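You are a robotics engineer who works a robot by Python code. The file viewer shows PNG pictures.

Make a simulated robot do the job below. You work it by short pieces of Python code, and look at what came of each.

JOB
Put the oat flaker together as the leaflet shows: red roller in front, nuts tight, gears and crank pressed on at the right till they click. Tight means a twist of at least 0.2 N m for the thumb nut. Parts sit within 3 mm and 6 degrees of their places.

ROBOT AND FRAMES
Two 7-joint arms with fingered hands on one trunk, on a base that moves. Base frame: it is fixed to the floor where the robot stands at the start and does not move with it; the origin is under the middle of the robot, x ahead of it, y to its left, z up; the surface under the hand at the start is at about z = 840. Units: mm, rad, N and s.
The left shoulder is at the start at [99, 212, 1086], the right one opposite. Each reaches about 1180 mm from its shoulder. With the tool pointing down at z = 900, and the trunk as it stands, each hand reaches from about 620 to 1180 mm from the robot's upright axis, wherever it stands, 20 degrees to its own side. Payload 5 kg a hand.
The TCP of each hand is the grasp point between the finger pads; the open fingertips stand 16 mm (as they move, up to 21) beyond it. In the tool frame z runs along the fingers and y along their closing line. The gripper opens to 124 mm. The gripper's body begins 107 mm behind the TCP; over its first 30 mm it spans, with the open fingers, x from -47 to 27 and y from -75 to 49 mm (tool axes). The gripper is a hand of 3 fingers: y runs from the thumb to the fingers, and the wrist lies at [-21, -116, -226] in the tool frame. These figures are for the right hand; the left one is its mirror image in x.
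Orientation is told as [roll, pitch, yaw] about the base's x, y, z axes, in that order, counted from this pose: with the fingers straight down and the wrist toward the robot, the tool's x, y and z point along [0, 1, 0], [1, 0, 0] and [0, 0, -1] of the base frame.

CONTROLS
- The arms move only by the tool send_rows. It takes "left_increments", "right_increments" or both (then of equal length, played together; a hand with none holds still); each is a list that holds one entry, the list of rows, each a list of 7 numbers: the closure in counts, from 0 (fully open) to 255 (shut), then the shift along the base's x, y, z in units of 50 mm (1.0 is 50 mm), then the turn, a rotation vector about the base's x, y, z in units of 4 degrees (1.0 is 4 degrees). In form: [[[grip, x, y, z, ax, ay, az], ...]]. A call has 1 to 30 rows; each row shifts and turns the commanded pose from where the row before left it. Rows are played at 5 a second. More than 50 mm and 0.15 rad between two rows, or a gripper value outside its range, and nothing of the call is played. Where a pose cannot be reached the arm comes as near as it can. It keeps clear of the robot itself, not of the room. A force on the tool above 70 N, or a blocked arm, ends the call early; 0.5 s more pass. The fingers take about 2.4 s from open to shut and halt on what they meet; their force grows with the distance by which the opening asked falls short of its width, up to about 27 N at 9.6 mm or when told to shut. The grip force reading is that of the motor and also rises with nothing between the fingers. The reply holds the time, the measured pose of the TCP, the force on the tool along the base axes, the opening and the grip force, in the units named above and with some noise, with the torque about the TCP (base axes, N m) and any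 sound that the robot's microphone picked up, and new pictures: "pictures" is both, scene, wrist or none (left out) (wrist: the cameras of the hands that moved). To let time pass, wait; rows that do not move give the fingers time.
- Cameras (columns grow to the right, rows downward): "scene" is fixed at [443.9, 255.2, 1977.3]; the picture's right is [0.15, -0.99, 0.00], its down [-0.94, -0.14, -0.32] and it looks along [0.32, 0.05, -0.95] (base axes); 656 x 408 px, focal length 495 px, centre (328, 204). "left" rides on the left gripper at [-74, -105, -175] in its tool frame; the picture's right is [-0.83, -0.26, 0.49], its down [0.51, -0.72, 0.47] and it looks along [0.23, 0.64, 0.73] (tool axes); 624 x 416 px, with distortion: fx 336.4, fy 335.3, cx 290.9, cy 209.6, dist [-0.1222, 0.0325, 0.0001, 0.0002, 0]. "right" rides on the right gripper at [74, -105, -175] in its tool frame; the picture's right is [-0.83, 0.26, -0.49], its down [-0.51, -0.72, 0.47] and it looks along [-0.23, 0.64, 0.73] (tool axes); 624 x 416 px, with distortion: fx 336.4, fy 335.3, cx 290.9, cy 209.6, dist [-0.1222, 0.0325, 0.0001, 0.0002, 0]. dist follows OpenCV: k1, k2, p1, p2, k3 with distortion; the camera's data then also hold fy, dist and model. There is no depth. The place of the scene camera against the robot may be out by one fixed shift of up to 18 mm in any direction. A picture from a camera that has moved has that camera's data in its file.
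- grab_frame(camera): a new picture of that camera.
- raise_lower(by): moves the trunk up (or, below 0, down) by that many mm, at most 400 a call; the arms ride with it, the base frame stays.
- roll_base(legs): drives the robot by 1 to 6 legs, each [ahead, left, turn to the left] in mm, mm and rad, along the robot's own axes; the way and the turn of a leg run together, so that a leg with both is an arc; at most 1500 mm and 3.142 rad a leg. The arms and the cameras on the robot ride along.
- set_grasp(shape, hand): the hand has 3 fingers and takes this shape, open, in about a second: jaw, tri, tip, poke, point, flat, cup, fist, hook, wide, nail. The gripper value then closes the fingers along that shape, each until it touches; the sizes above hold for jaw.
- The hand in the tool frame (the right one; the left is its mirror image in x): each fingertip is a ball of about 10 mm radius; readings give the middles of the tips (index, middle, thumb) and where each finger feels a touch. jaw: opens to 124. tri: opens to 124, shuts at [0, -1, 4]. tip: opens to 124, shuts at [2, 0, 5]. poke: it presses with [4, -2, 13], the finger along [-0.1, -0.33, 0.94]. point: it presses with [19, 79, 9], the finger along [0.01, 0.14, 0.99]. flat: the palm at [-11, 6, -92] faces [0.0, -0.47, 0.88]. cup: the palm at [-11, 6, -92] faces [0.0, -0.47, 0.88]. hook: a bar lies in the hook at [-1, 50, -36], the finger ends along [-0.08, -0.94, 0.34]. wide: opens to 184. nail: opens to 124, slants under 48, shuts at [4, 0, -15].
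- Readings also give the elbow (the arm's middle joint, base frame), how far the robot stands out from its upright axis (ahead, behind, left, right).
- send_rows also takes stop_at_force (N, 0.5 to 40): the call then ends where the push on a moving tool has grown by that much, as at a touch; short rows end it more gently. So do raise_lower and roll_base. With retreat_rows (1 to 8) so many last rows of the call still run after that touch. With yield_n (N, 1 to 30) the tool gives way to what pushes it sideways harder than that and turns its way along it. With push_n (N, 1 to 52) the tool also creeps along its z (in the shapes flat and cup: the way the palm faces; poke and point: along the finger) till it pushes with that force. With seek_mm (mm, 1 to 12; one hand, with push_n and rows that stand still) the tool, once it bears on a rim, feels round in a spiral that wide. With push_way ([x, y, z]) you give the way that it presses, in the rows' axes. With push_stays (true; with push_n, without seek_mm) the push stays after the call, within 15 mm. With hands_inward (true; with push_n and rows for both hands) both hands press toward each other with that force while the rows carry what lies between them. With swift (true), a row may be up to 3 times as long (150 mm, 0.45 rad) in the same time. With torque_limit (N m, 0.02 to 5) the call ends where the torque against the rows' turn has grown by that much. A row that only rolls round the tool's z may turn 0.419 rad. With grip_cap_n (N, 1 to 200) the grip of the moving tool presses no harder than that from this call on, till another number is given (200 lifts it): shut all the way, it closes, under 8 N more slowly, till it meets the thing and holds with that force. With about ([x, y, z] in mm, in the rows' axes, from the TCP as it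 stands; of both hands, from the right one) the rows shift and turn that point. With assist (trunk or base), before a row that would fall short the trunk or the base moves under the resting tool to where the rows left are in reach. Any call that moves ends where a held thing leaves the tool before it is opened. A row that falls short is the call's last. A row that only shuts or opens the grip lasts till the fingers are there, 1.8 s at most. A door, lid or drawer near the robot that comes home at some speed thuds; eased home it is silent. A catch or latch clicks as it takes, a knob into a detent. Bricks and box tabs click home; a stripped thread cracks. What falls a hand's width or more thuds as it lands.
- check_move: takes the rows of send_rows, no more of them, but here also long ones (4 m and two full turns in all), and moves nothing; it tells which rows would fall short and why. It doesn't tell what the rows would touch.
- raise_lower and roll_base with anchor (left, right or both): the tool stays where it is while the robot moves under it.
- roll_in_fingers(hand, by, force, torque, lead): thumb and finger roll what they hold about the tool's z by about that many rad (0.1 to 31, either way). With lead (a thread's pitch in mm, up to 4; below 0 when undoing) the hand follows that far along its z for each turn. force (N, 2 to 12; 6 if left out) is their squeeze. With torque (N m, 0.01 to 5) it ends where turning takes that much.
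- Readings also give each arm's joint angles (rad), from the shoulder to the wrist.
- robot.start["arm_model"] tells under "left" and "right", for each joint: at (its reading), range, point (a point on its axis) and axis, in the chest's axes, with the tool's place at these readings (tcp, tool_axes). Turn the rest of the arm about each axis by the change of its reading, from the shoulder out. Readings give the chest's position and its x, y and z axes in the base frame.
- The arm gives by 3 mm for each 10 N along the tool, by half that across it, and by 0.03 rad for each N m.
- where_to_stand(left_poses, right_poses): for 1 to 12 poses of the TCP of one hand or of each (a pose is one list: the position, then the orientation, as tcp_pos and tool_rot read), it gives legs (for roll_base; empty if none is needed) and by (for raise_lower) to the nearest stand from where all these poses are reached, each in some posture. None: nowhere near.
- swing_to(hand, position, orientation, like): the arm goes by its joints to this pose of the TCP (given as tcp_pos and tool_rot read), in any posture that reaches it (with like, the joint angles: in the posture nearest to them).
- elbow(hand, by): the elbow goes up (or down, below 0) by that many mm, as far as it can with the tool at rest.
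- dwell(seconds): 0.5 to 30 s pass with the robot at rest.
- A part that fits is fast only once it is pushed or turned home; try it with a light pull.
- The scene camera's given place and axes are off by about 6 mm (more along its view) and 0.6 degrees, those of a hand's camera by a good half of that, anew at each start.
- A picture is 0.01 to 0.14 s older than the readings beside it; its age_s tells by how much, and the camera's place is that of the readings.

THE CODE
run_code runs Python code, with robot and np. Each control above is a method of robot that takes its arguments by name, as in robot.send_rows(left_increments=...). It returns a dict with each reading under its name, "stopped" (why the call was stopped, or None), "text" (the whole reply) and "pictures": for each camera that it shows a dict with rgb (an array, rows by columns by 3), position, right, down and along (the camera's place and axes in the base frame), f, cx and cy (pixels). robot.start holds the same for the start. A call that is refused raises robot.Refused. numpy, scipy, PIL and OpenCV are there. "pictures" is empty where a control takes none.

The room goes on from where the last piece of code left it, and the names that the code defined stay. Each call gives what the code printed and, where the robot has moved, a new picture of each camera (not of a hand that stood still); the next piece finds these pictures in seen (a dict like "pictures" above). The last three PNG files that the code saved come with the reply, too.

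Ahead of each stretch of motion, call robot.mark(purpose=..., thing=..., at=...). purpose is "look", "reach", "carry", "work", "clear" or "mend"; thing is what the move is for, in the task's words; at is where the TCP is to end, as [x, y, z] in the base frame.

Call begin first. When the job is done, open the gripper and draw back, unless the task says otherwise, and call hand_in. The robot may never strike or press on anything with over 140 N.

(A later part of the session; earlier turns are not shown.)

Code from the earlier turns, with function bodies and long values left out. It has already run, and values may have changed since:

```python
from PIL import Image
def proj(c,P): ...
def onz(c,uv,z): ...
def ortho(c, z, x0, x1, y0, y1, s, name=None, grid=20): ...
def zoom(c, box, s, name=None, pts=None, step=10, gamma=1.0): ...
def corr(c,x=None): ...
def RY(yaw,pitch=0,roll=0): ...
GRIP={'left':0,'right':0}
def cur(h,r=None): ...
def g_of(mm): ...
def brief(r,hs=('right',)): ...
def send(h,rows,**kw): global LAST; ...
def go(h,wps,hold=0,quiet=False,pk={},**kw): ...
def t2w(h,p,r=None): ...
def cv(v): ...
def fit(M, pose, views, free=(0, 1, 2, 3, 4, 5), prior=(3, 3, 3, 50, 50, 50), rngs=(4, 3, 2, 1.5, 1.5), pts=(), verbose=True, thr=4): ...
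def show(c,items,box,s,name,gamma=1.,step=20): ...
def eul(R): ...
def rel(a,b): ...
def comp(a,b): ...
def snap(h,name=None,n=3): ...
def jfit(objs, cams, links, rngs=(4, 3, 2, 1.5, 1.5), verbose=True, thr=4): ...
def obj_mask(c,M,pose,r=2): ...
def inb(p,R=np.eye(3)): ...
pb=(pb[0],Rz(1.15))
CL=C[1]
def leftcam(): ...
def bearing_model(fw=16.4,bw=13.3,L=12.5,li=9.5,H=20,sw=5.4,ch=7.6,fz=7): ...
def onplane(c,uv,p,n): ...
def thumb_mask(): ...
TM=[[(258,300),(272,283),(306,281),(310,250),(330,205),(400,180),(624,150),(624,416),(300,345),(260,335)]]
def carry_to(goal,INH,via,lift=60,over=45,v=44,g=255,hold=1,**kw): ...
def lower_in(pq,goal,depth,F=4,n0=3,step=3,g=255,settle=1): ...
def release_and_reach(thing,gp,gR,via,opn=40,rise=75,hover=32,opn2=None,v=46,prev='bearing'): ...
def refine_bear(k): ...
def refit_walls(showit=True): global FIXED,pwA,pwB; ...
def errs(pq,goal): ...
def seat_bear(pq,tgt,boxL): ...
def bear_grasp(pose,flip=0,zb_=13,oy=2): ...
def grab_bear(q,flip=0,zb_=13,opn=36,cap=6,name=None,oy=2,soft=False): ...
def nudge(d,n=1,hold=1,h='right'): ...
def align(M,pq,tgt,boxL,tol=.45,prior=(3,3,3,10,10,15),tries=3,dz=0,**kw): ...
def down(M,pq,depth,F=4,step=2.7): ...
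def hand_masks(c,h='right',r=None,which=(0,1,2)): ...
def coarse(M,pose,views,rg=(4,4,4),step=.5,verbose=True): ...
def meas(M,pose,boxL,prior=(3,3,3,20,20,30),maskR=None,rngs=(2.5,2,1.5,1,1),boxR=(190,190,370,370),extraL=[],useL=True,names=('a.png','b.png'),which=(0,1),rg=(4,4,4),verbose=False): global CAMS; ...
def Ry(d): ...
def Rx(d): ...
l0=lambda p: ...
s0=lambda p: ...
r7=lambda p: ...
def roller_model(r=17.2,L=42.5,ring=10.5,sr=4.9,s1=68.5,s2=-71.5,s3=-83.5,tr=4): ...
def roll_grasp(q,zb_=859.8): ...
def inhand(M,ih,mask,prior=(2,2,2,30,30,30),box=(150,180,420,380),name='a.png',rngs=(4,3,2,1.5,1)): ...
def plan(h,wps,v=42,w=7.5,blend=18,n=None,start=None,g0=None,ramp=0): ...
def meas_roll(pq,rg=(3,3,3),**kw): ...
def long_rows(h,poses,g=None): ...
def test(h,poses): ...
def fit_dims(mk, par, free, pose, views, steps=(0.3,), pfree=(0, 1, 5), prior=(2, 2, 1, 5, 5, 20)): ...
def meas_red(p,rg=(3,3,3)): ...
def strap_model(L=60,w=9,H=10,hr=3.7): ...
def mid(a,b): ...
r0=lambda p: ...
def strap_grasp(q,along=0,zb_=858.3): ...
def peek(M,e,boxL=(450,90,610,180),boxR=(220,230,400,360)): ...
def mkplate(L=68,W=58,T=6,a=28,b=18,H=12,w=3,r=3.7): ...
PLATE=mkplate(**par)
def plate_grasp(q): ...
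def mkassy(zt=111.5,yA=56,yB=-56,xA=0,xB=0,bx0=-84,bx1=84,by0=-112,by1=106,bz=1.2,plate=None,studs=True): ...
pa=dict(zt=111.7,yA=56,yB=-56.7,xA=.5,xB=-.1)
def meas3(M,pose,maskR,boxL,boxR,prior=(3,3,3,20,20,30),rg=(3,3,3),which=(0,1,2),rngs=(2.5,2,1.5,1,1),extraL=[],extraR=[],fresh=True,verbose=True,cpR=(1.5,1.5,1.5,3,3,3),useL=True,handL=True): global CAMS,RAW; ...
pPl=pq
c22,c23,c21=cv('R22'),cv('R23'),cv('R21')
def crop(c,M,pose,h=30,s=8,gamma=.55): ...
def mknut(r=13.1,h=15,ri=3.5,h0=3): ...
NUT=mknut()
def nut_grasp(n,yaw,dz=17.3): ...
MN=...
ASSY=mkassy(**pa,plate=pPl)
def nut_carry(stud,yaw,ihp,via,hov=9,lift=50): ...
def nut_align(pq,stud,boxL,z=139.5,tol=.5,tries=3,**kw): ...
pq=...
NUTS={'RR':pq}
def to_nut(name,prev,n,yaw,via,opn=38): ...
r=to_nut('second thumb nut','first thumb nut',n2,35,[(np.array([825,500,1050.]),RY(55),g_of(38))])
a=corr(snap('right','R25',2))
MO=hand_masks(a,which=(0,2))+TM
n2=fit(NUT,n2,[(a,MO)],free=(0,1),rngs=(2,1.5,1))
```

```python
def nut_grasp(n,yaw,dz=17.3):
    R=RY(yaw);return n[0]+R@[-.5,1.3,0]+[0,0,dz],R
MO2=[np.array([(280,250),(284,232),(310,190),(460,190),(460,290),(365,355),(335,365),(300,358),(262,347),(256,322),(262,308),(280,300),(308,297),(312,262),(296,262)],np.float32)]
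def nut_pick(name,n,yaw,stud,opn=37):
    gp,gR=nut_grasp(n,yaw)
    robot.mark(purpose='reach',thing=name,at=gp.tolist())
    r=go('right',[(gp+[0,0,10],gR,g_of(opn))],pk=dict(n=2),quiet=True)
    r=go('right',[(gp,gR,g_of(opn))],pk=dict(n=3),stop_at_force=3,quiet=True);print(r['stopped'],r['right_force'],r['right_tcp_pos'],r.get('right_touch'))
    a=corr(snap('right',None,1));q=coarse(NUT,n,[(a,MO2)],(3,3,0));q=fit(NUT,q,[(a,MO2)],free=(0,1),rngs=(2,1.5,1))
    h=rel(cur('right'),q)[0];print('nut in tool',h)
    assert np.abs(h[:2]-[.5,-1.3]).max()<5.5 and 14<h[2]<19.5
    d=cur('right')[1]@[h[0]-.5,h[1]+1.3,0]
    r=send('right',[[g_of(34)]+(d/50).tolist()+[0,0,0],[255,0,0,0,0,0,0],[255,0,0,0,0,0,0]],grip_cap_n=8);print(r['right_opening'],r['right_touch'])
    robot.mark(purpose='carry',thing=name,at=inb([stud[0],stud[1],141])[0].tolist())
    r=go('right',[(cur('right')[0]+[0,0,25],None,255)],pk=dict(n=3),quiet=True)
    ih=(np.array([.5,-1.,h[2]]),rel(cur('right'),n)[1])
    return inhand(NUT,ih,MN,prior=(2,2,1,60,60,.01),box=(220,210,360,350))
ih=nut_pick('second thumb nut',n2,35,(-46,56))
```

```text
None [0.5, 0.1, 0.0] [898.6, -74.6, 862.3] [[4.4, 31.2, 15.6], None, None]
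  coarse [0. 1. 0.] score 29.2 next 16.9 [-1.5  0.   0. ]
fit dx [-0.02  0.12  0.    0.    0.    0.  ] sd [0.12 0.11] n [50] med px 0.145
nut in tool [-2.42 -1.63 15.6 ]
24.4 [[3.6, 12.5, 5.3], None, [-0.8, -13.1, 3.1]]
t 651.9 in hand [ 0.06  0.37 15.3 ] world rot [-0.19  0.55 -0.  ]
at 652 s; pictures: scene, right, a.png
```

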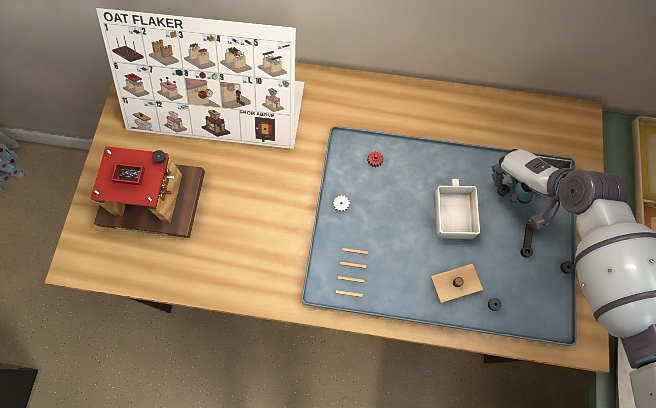

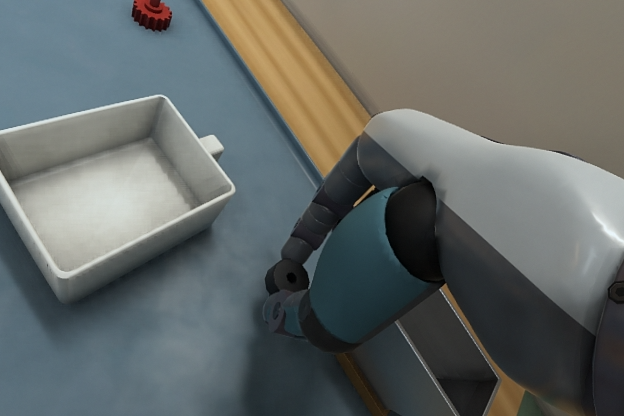

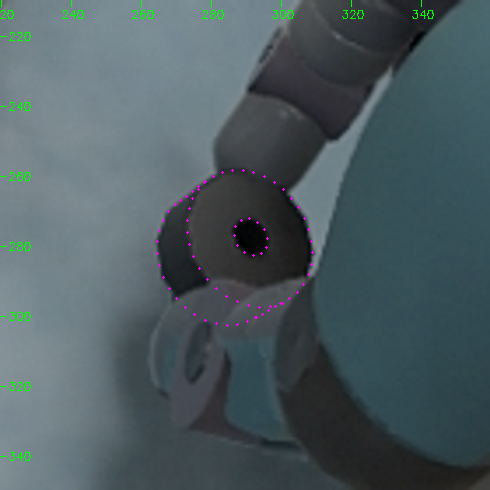

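```python
def boxat(stud,z=135,h=45):
    u=proj(CL,inb([stud[0],stud[1],z])[0][None])[0].astype(int);x0=min(u[0]-h,624-2*h);return (int(x0),int(u[1]-h),int(x0+2*h),int(u[1]+h))
stud=(-46,56)
r=nut_carry(stud,50,ih[0],[(np.array([850,150,1010.]),RY(40)),(np.array([745,600,1060.]),RY(50))],hov=8,lift=60)
pq=meas3(NUT,(t2w('right',ih[0]),np.eye(3)),MN,boxat(stud),(220,210,360,350),prior=(3,3,2,40,40,0),which=(0,2))
```

```text
t 659.8 stopped: None
  right p [727.4, 782.7, 1022.8] rpy [ 0.06 -0.11 49.85] F [-0.4, -0.1, -1.3] T [-0.03, -0.01, -0.01] open 24.8 ff 8.2
   tips [[2.0, 19.6, 5.1], [-12.6, -2.6, -71.2], [0.6, -20.7, 2.8]] elbow [652.5, 235.8, 1248.0] q [1.873, -0.028, -1.566, 1.595, 1.011, -1.121, 0.852]
   > right_touch: [[2.7, 12.2, 4.9], -, [-0.4, -13.0, 2.7]]
   > right joints allow a turn about the tool's z of: [1.571, -2.094]
  coarse [-1.   0.   1.5] score 61.2 next 54.7 [ 0.  -0.5  0. ]
  obj [ 0.04  0.06 -0.17 -8.87 -4.54  0.  ] sd [ 0.42  0.38  0.3  20.88 21.05  0.  ]
  cam [-0.   -0.03  0.39 -0.52  0.1   0.48] sd [0.5  0.53 0.63 1.82 2.02 1.88]
  cam [-0.09  0.   -0.06 -0.    0.11 -0.14] sd [0.15 0.14 0.17 0.41 0.37 0.43]
  n [44, 54, 257, 688] med px 0.21
in base [-42.97  54.98 143.76] [-0.51 -0.26 -1.15] in hand [ 0.83 -0.21 13.97]
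at 661 s; pictures: scene, right, a.png, b.png
```

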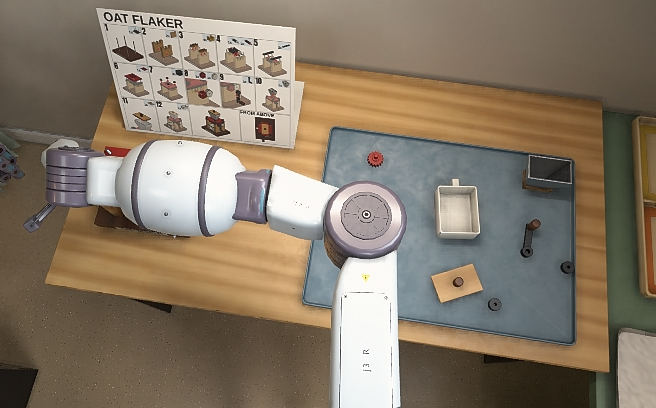

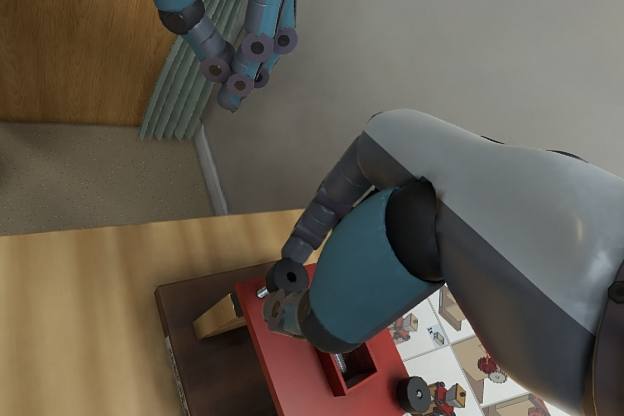

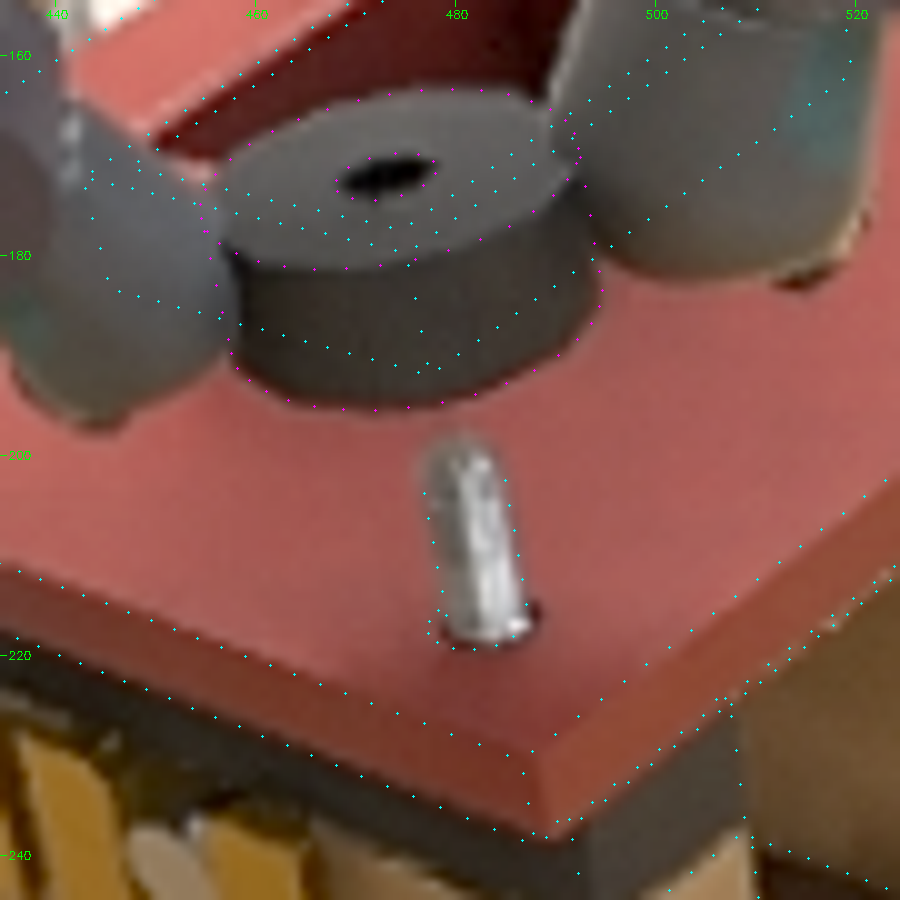

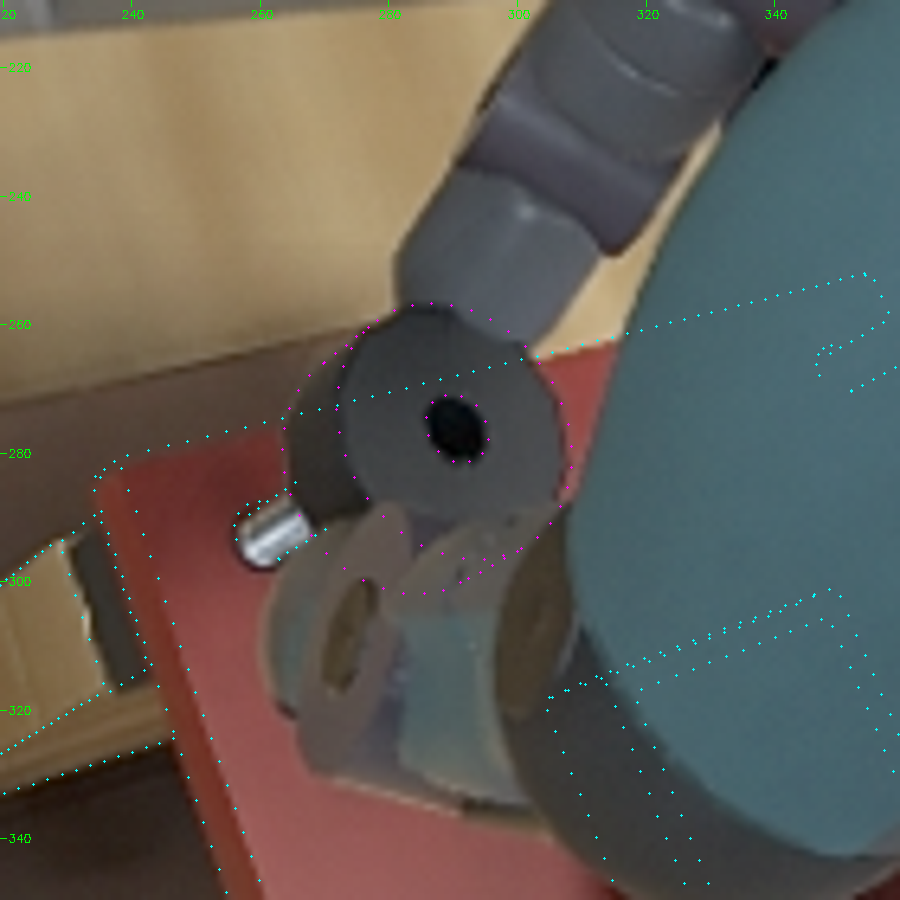

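```python
def refit_plate(extra=[]):
    global pPl,ASSY
    b=RAW[1];ms=hand_masks(b)+[obj_mask(b,NUT,n,2) for n in NUTS.values()]+extra
    A0=mkassy(**pa,plate=pPl);Afix=dict(mkassy(**pa,studs=False));Afix['boxes']=A0['boxes'];Afix['cyls']=A0['cyls']
    O,C=jfit([(PLATE,pPl,[1,1,.3,2,2,15]),(Afix,pb,[0]*6)],[(b,[.3,.3,.3,.7,.7,.7])],[(0,0,ms),(1,0,ms)],rngs=(2.5,2,1.5,1),verbose=False)
    pPl=O[0];ASSY=mkassy(**pa,plate=pPl);q=rel(pb,pPl);print('plate',q[0],eul(q[1]))
refit_plate([obj_mask(RAW[1],NUT,pq,3)])
pq=meas3(NUT,pq,MN,boxat(stud),(220,210,360,350),prior=(3,3,2,40,40,0),which=(0,2),fresh=False,rg=(1,1,1),verbose=False)
pq=nut_align(pq,stud,boxat(stud),tries=1)
```

```text
plate [  0.29   0.1  112.4 ] [-0.17  0.02  0.43]
in base [-43.18  54.83 143.77] [-0.47 -0.47 -1.15] in hand [ 0.88 -0.46 13.96]
in base [-47.79  56.15 139.75] [-0.64 -0.62 -1.15] in hand [-0.87  1.55 15.09]
at 664 s; pictures: scene, right, a.png, b.png
```

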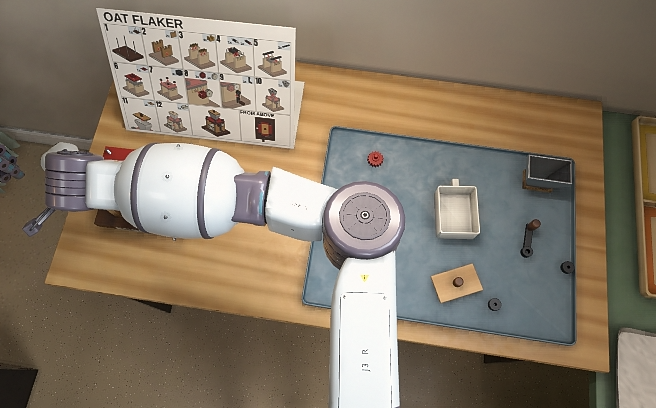

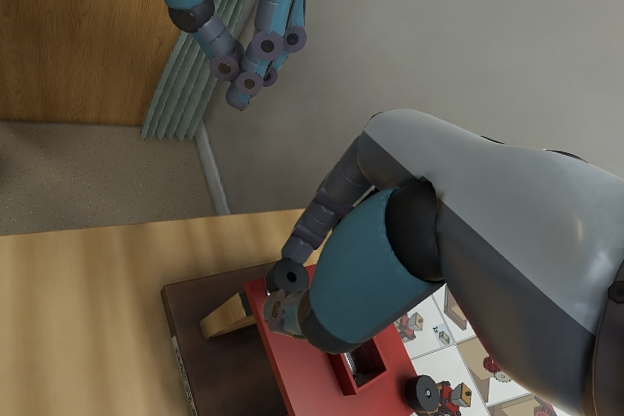

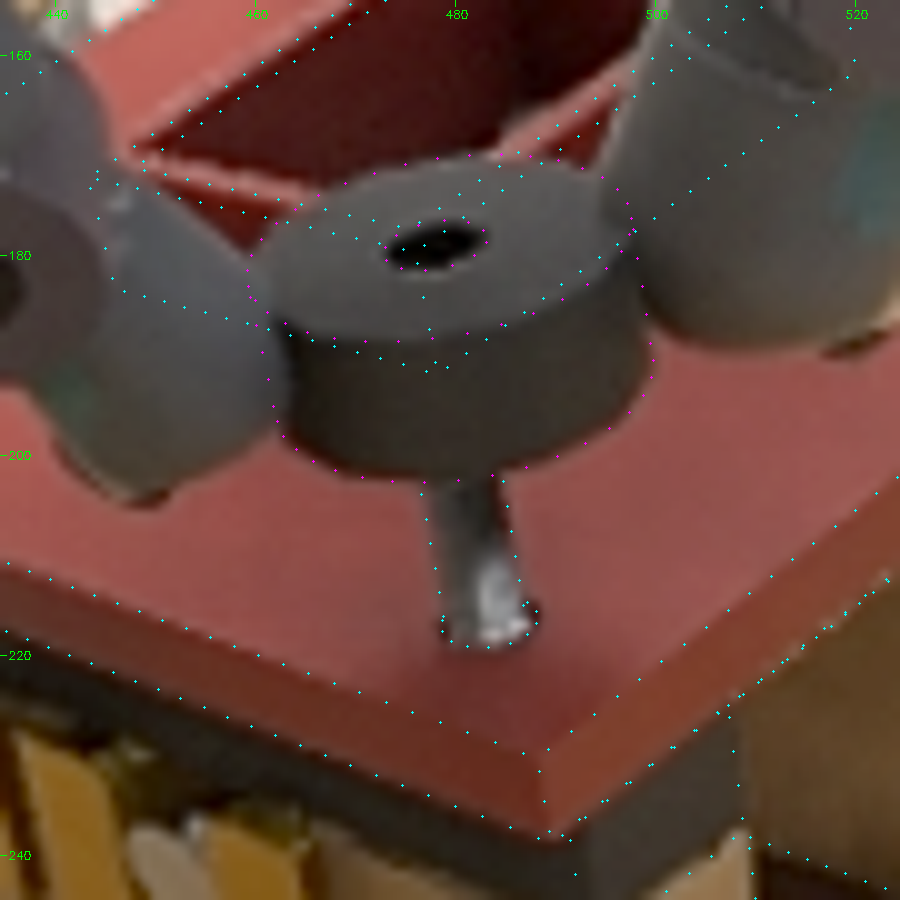

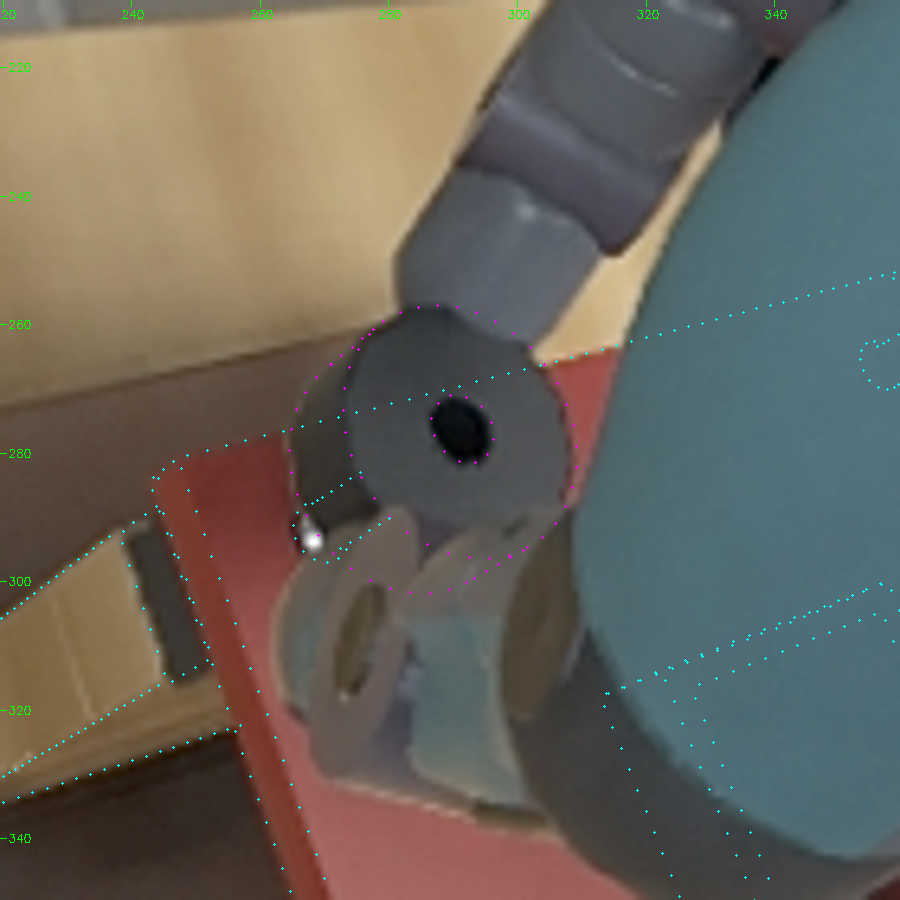

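```python
def nut_down(pq,stud,k=.85):
    d=(inb([stud[0],stud[1],139.3])[0]-pq[0])*[k,k,1];ih=rel(cur('right'),pq)
    rows=[[255]+(d/50).tolist()+[0,0,0]]+[[255,0,0,-2/50,0,0,0]]*6+[[255,0,0,-1/50,0,0,0]]*4
    r=send('right',rows,stop_at_force=3);brief(r)
    return meas3(NUT,comp(cur('right'),ih),MN,boxat(stud),(220,210,360,350),prior=(3,3,2,60,60,0),which=(0,2),rg=(2,2,3),verbose=False)
pq=nut_down(pq,stud)
```

```text
t 668.4 stopped: stopped in row 10 (right hand): the force on the tool changed by as much as was asked; the commanded pose now lies on the row's line, as far along as the tool got
  right p [722.9, 785.3, 1006.3] rpy [ 0.06 -0.23 49.85] F [0.9, 0.2, -0.6] T [0.0, -0.01, -0.05] open 25.2 ff 8.0
   tips [[1.7, 20.1, 4.3], [-12.6, -2.6, -71.2], [0.0, -21.1, 2.3]] elbow [649.8, 242.5, 1234.4] q [1.847, -0.03, -1.58, 1.599, 0.979, -1.112, 0.864]
   > right_touch: [[2.8, 12.9, 3.6], -, [-1.3, -12.4, 3.2]]
   > right joints allow a turn about the tool's z of: [1.571, -2.094]
   > stopped in row 10 (right hand): the force on the tool changed by as much as was asked; the commanded pose now lies on the row's line, as far along as the tool got
in base [-45.84  55.68 125.5 ] [-0.39 -0.43 -1.15] in hand [-1.67 -0.7  15.73]
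at 669 s; pictures: scene, right, a.png, b.png
```

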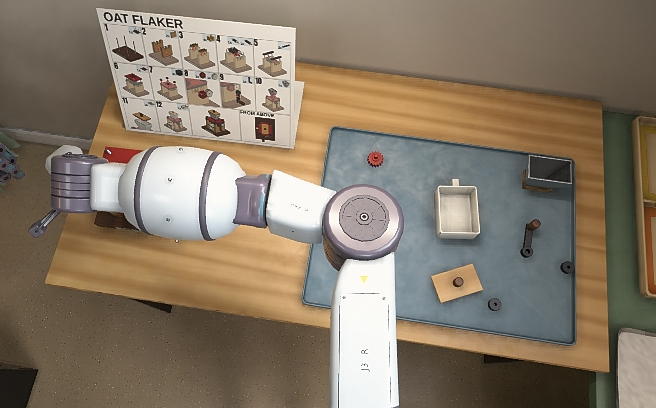

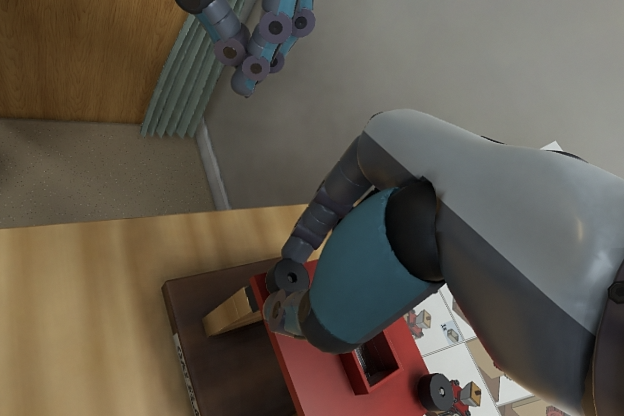

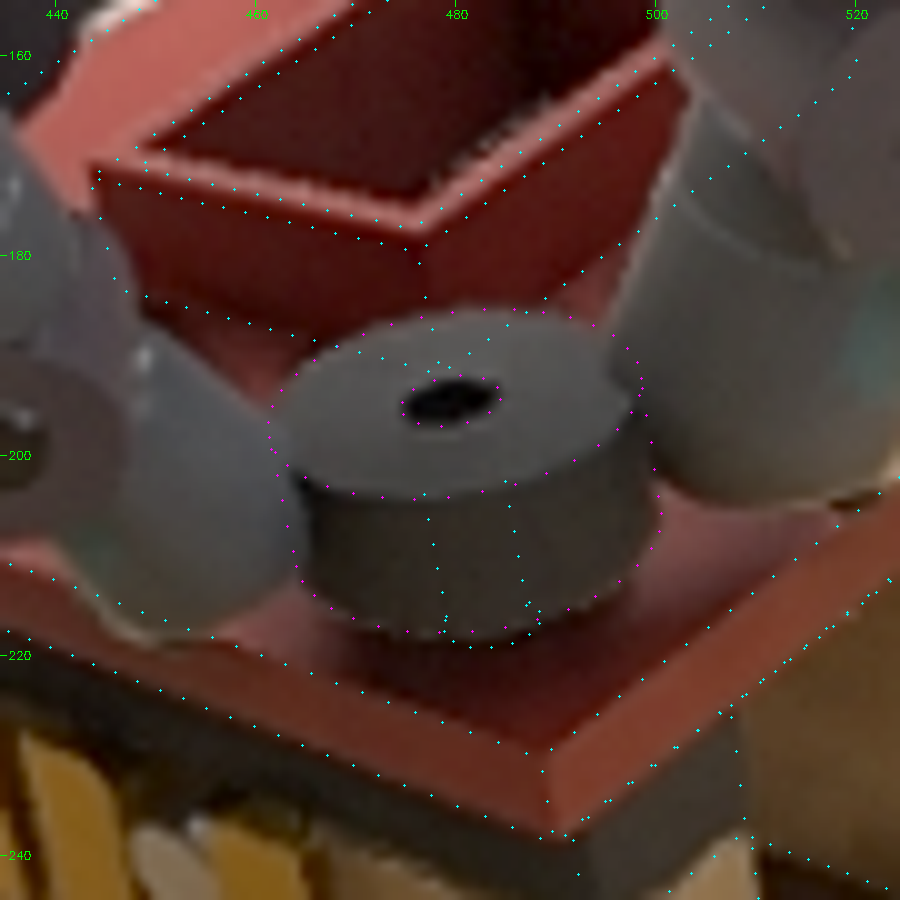

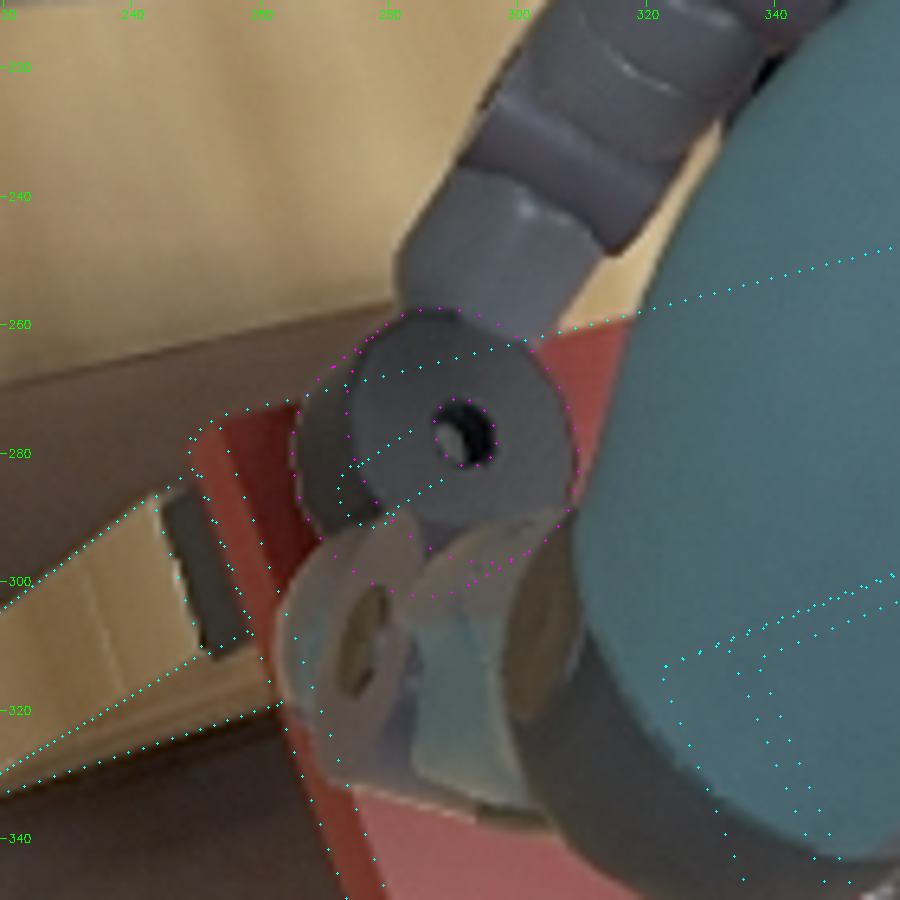

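```python
robot.mark(purpose='work',thing='second thumb nut',at=(cur('right')[0]-[0,0,4]).tolist())
r=robot.roll_in_fingers(hand='right',by=23,force=8,torque=0.1,lead=1.0);LAST=r;brief(r)
pq=meas3(NUT,(pq[0]-[0,0,3.5],pq[1]),MN,boxat(stud),(220,210,360,350),prior=(3,3,2,60,60,0),which=(0,2),rg=(1,1,3),verbose=False)
```

```text
t 717.1 stopped: the twist at the wrist rose to the torque asked for
  right p [722.3, 785.0, 1002.8] rpy [ 0.06 -0.23 49.85] F [-0.5, -0.7, 0.3] T [0.0, 0.02, 0.01] open 33.8 ff 0.1
   tips [[1.7, 23.9, 5.4], [-12.2, -3.3, -61.9], [-1.2, -25.6, 2.8]] elbow [651.7, 240.6, 1231.2] q [1.845, -0.03, -1.581, 1.599, 0.976, -1.11, 0.866]
   > fingers rolled: 17.855
   > strokes: 24
   > stopped: the twist at the wrist rose to the torque asked for
in base [-45.65  55.73 121.45] [-0.21 -0.63 -1.15] in hand [-2.06  0.08 16.28]
at 718 s; pictures: scene, right, a.png, b.png
```

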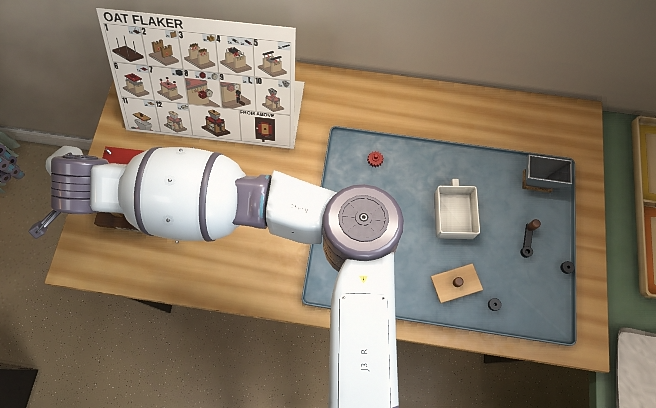

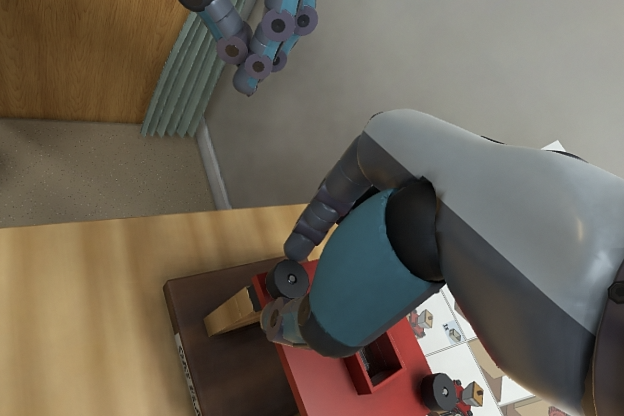

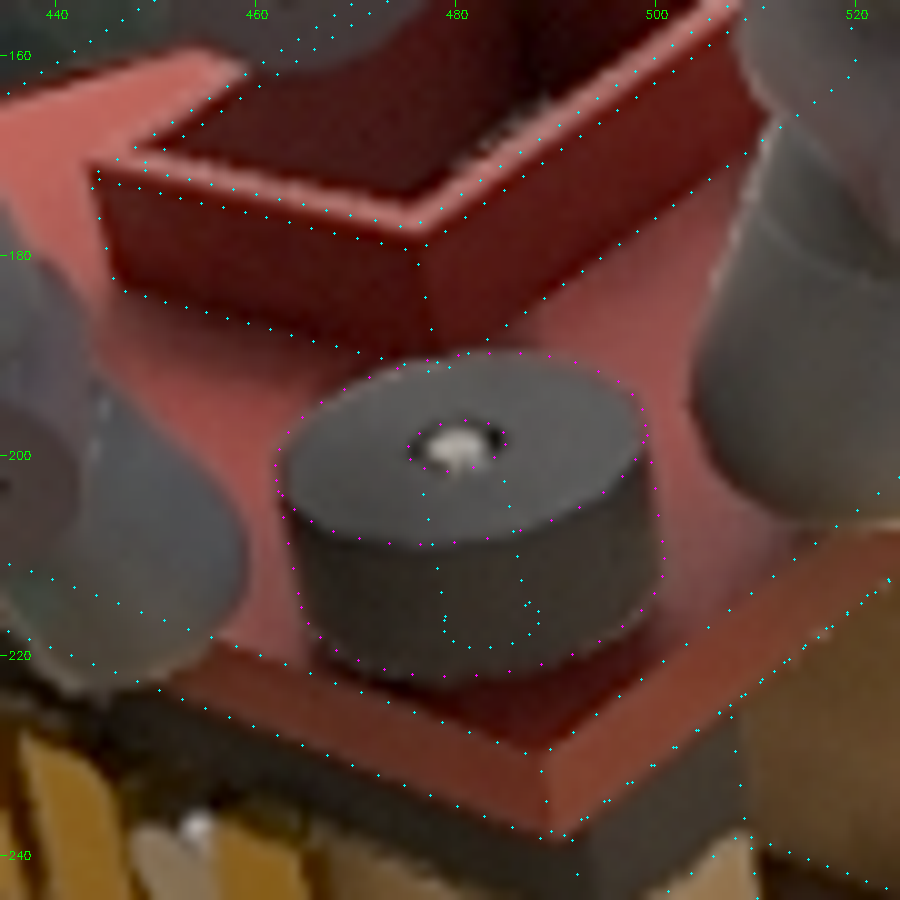

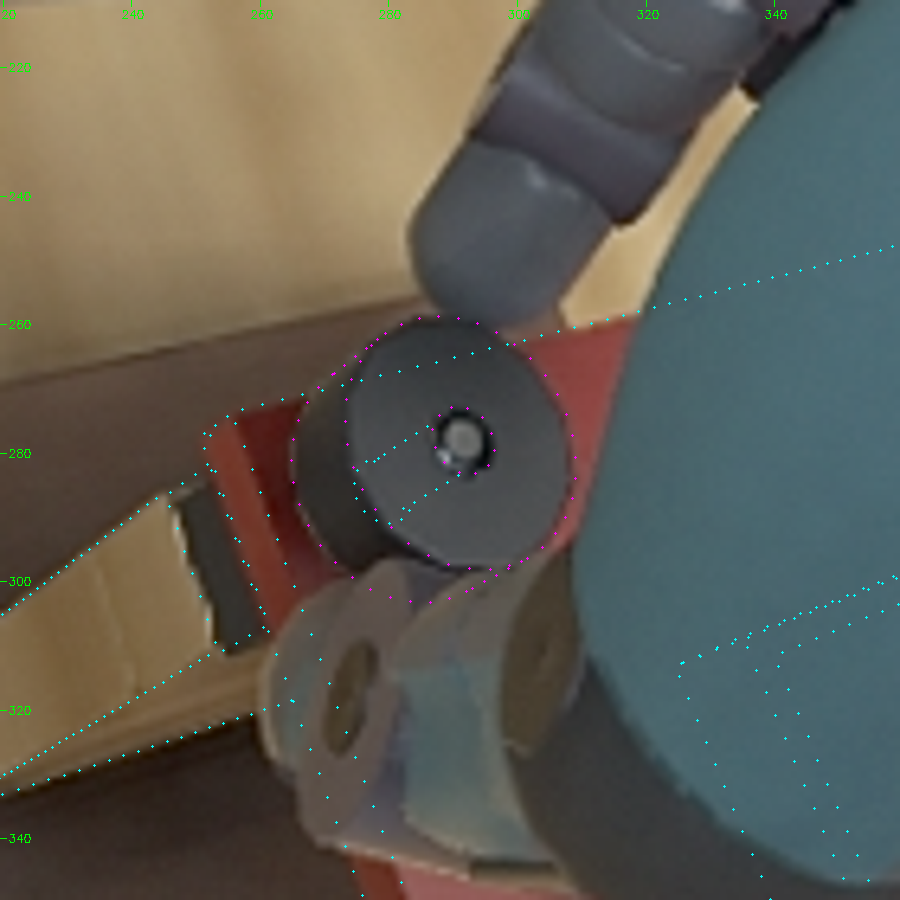

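```python
def twist(pq,deg=54,step=3,T=.3,centre=True):
    p,R=cur('right');h=rel((p,R),pq)[0]
    if centre:
        d=R@[(h[0]-.3)*.85,(h[1]+.8)*.85,0]
        r=send('right',[[GRIP['right']]+(d/50).tolist()+[0,0,0],[255,0,0,0,0,0,0],[255,0,0,0,0,0,0]],grip_cap_n=25)
        print('gripped',r['right_opening'],r['right_finger_force'],r['right_force'],r['right_wrist_torque'],r['right_touch'])
    p,R=cur('right');ab=pq[0]-p;ab[2]=0;y0=np.degrees(LAST['right_tool_rot'][2])
    r=send('right',[[255,0,0,0,0,0,-step/4]]*int(deg/step),torque_limit=T,about=ab.tolist());brief(r)
    print('turned',y0-np.degrees(r['right_tool_rot'][2]));return r
GRIP['right']=g_of(32)
r=twist(pq)
```

```text
gripped 18.7 25.0 [-0.8, 0.5, -0.7] [0.03, 0.0, 0.07] [[0.0, 11.6, 4.5], None, [1.5, -14.0, 2.9]]
t 726.1 stopped: None
  right p [723.5, 782.5, 1002.1] rpy [ 0.29 -0.23 -3.32] F [-0.7, -2.8, 0.5] T [0.02, -0.04, 0.24] open 18.0 ff 24.4
   tips [[2.0, 17.1, 4.8], [-11.7, -3.6, -71.4], [0.1, -21.0, 2.6]] elbow [631.1, 324.8, 1229.4] q [1.824, -0.211, -1.58, 1.506, 0.794, -1.695, 1.724]
   > right_touch: [[2.9, 11.1, 4.8], -, [0.7, -14.1, 3.3]]
   > right joints allow a turn about the tool's z of: [0.698, -2.967]
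turned 53.22777916765348
at 726 s; pictures: scene, right
```

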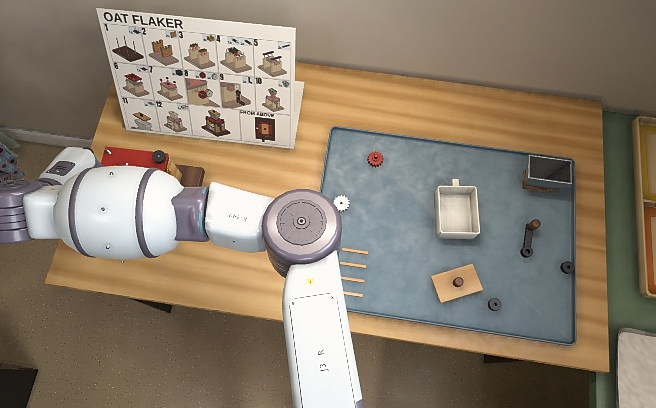

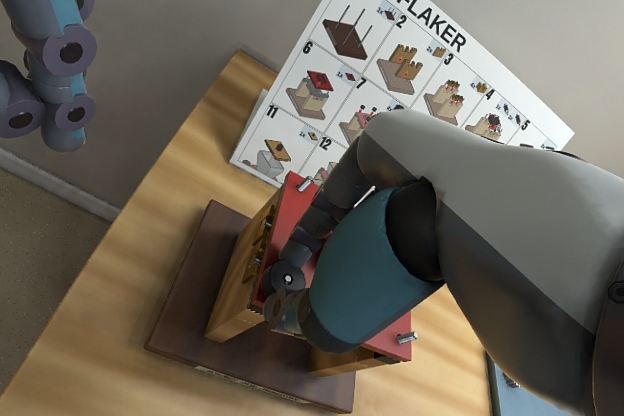

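```python
print(robot.check_move(right_increments=[[[255,0,0,0,0,0,-.75]]*7])['text'])
r=twist(pq,deg=21,T=.1,centre=False)
r=robot.dwell(seconds=.5);LAST=r;print(r['right_wrist_torque'],r['right_force'],[l for l in r['text'].split('\n') if 'mean' in l])
b=leftcam();show(b,[(ASSY,pb)],(380,110,610,350),4,'a.png',.7)
```

```text
every row is in reach
right fingertips at the last pose, as now bent (base frame): [[741.0, 778.0, 998.0], [717.0, 774.0, 1074.0], [705.0, 792.0, 1000.0]]
t 730.1 stopped: None
  right p [724.1, 782.6, 1002.1] rpy [  0.06  -0.17 -24.29] F [-3.3, -2.7, -0.8] T [0.01, -0.03, 0.3] open 17.5 ff 24.7
   tips [[2.0, 17.1, 4.8], [-11.7, -3.6, -71.4], [0.1, -21.0, 2.6]] elbow [617.6, 370.9, 1237.4] q [1.838, -0.307, -1.593, 1.372, 0.876, -1.871, 2.011]
   > right_touch: [[0.9, 11.1, 5.5], -, [1.3, -14.1, 2.5]]
   > right joints allow a turn about the tool's z of: [0.349, -3.316]
turned 20.97025530178813
[-0.01, 0.01, 0.31] [-4.0, -3.6, -0.4] ['left_mean force: [-0.4, -0.11, 0.23]', 'right_mean force: [-2.9, -3.34, 0.15]']
at 731 s; pictures: scene, right, a.png
```

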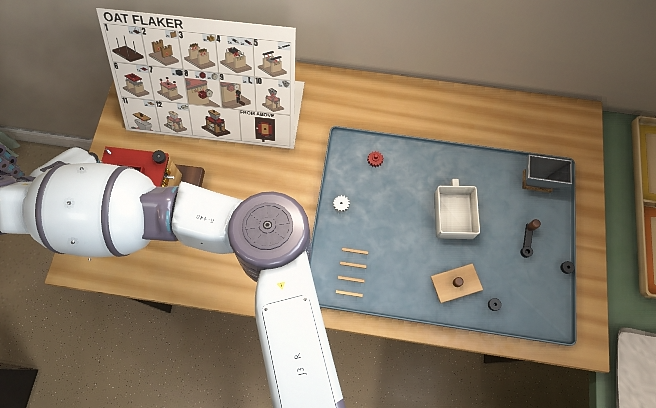

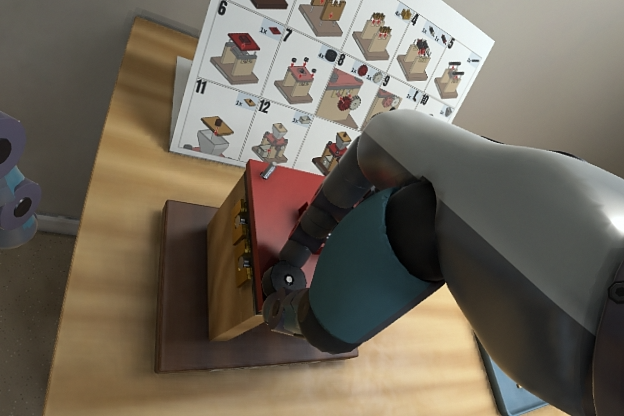

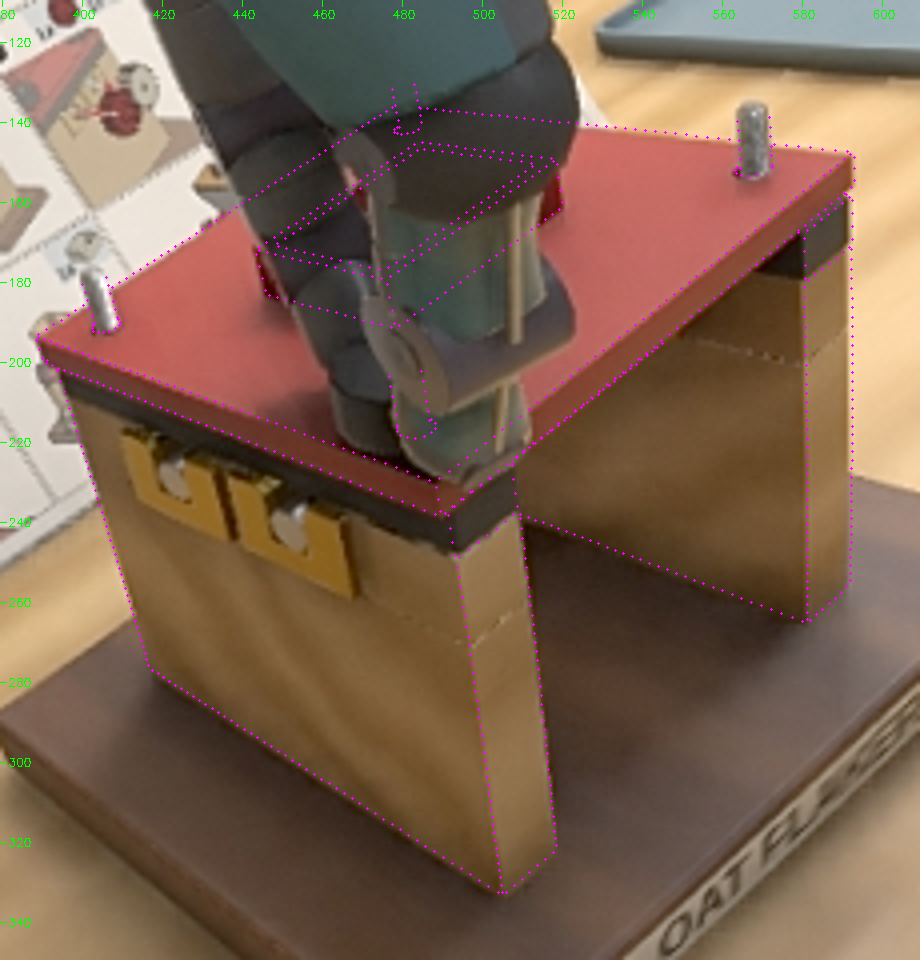

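```python
NUTS['FL']=pq
Image.fromarray(zoom(c21,(120,85,300,225),6,gamma=.8)).save('a.png')
for uv in [(201,100),(261,116),(272.5,200),(202.5,190)]: print(onz(c21,uv,854.5))
c=cv('S0');ortho(c,855,600,740,-110,90,4,'b.png')
```

```text
[626.18  41.06 854.5 ]
[682.26  70.66 854.5 ]
[725.26 -22.83 854.5 ]
[670.13 -51.32 854.5 ]
at 731 s; pictures: a.png, b.png
```

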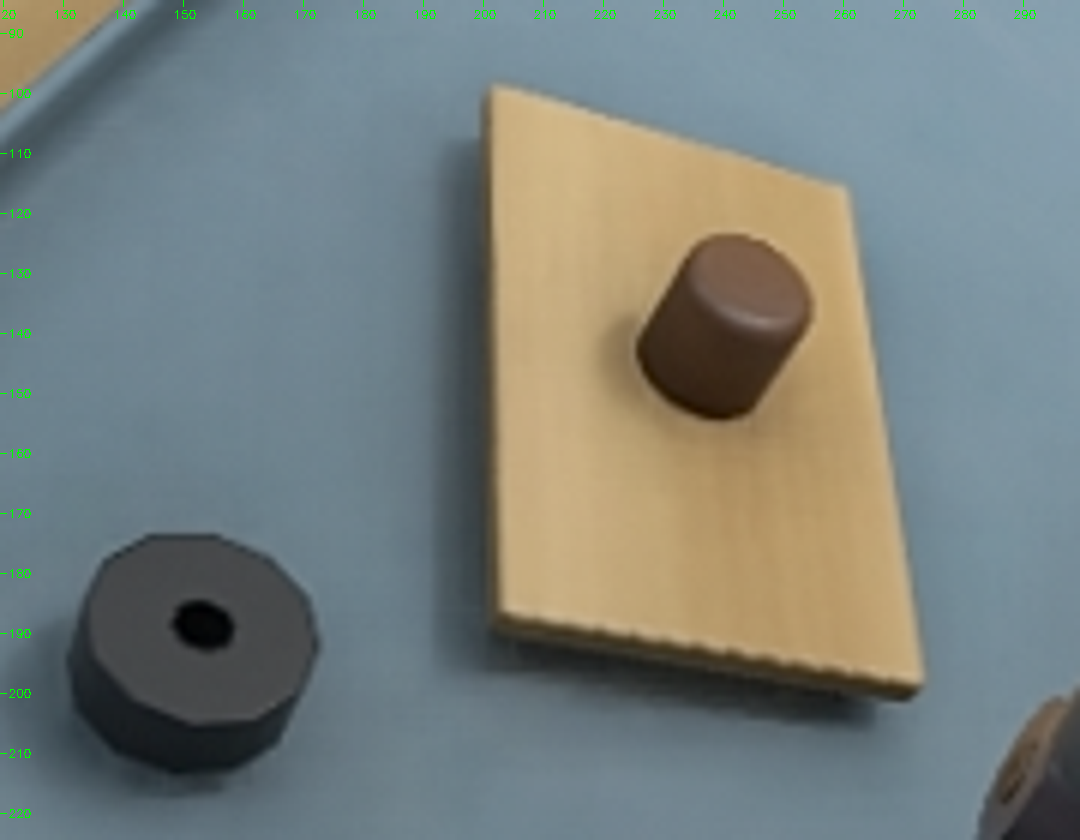

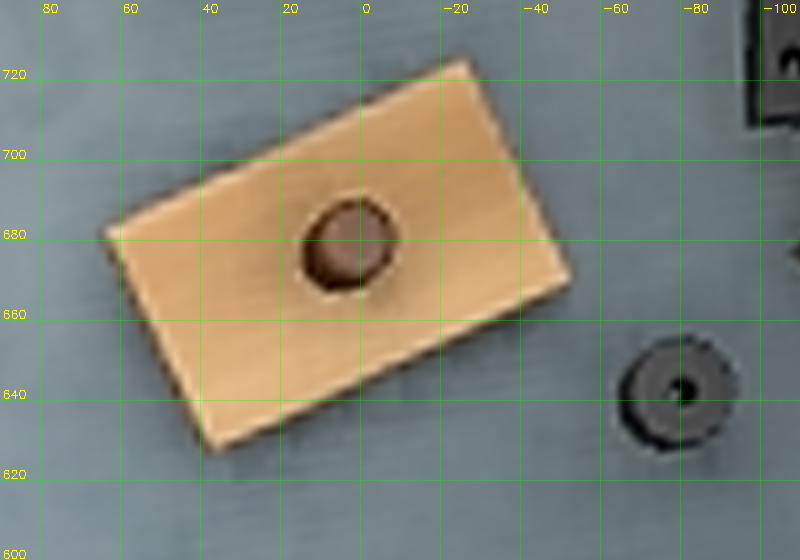

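```python
p0,R0=cur('right')
robot.mark(purpose='clear',thing='second thumb nut',at=(p0+[0,0,50]).tolist())
r=send('right',[[g_of(31),0,0,0,0,0,0]]);print(r['right_opening'],r['right_force'],r['right_wrist_torque'])
n3=(np.array([641.,-78.5,846.7]),np.eye(3))
r=to_nut('third thumb nut','second thumb nut',n3,80,[(np.array([700,520,1055.]),RY(30),g_of(38)),(np.array([660,150,1000.]),RY(70))])
a=corr(snap('right','R26',2));MO=hand_masks(a,which=(0,2))+TM
n3=coarse(NUT,n3,[(a,MO)],(5,5,0));n3=fit(NUT,n3,[(a,MO)],free=(0,1),rngs=(2,1.5,1));print(n3[0])
show(a,[(NUT,n3)],(200,200,380,380),4.5,'a.png',.6)
```

```text
30.6 [-0.6, 0.0, -0.2] [0.03, -0.01, -0.02]
t 739.2 stopped: None
  right p [641.0, -76.7, 887.8] rpy [ 0.06  0.29 79.41] F [-1.1, 0.1, -0.1] T [0.01, 0.01, -0.02] open 35.1 ff 0.1
   tips [[1.7, 27.1, 4.8], [-12.2, -3.8, -57.5], [0.1, -30.4, 4.6]] elbow [236.8, -284.1, 1268.8] q [1.616, 1.499, -1.602, 1.792, 2.14, -1.0, -1.395]
   > right joints allow a turn about the tool's z of: [3.491, -2.269]
  coarse [0. 0. 0.] score 17.9 next 11.4 [-1.5 -1.   0. ]
fit dx [-0.22 -0.29  0.    0.    0.    0.  ] sd [0.17 0.15] n [34] med px 0.155
[640.78 -78.79 846.7 ]
at 740 s; pictures: scene, right, a.png
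```

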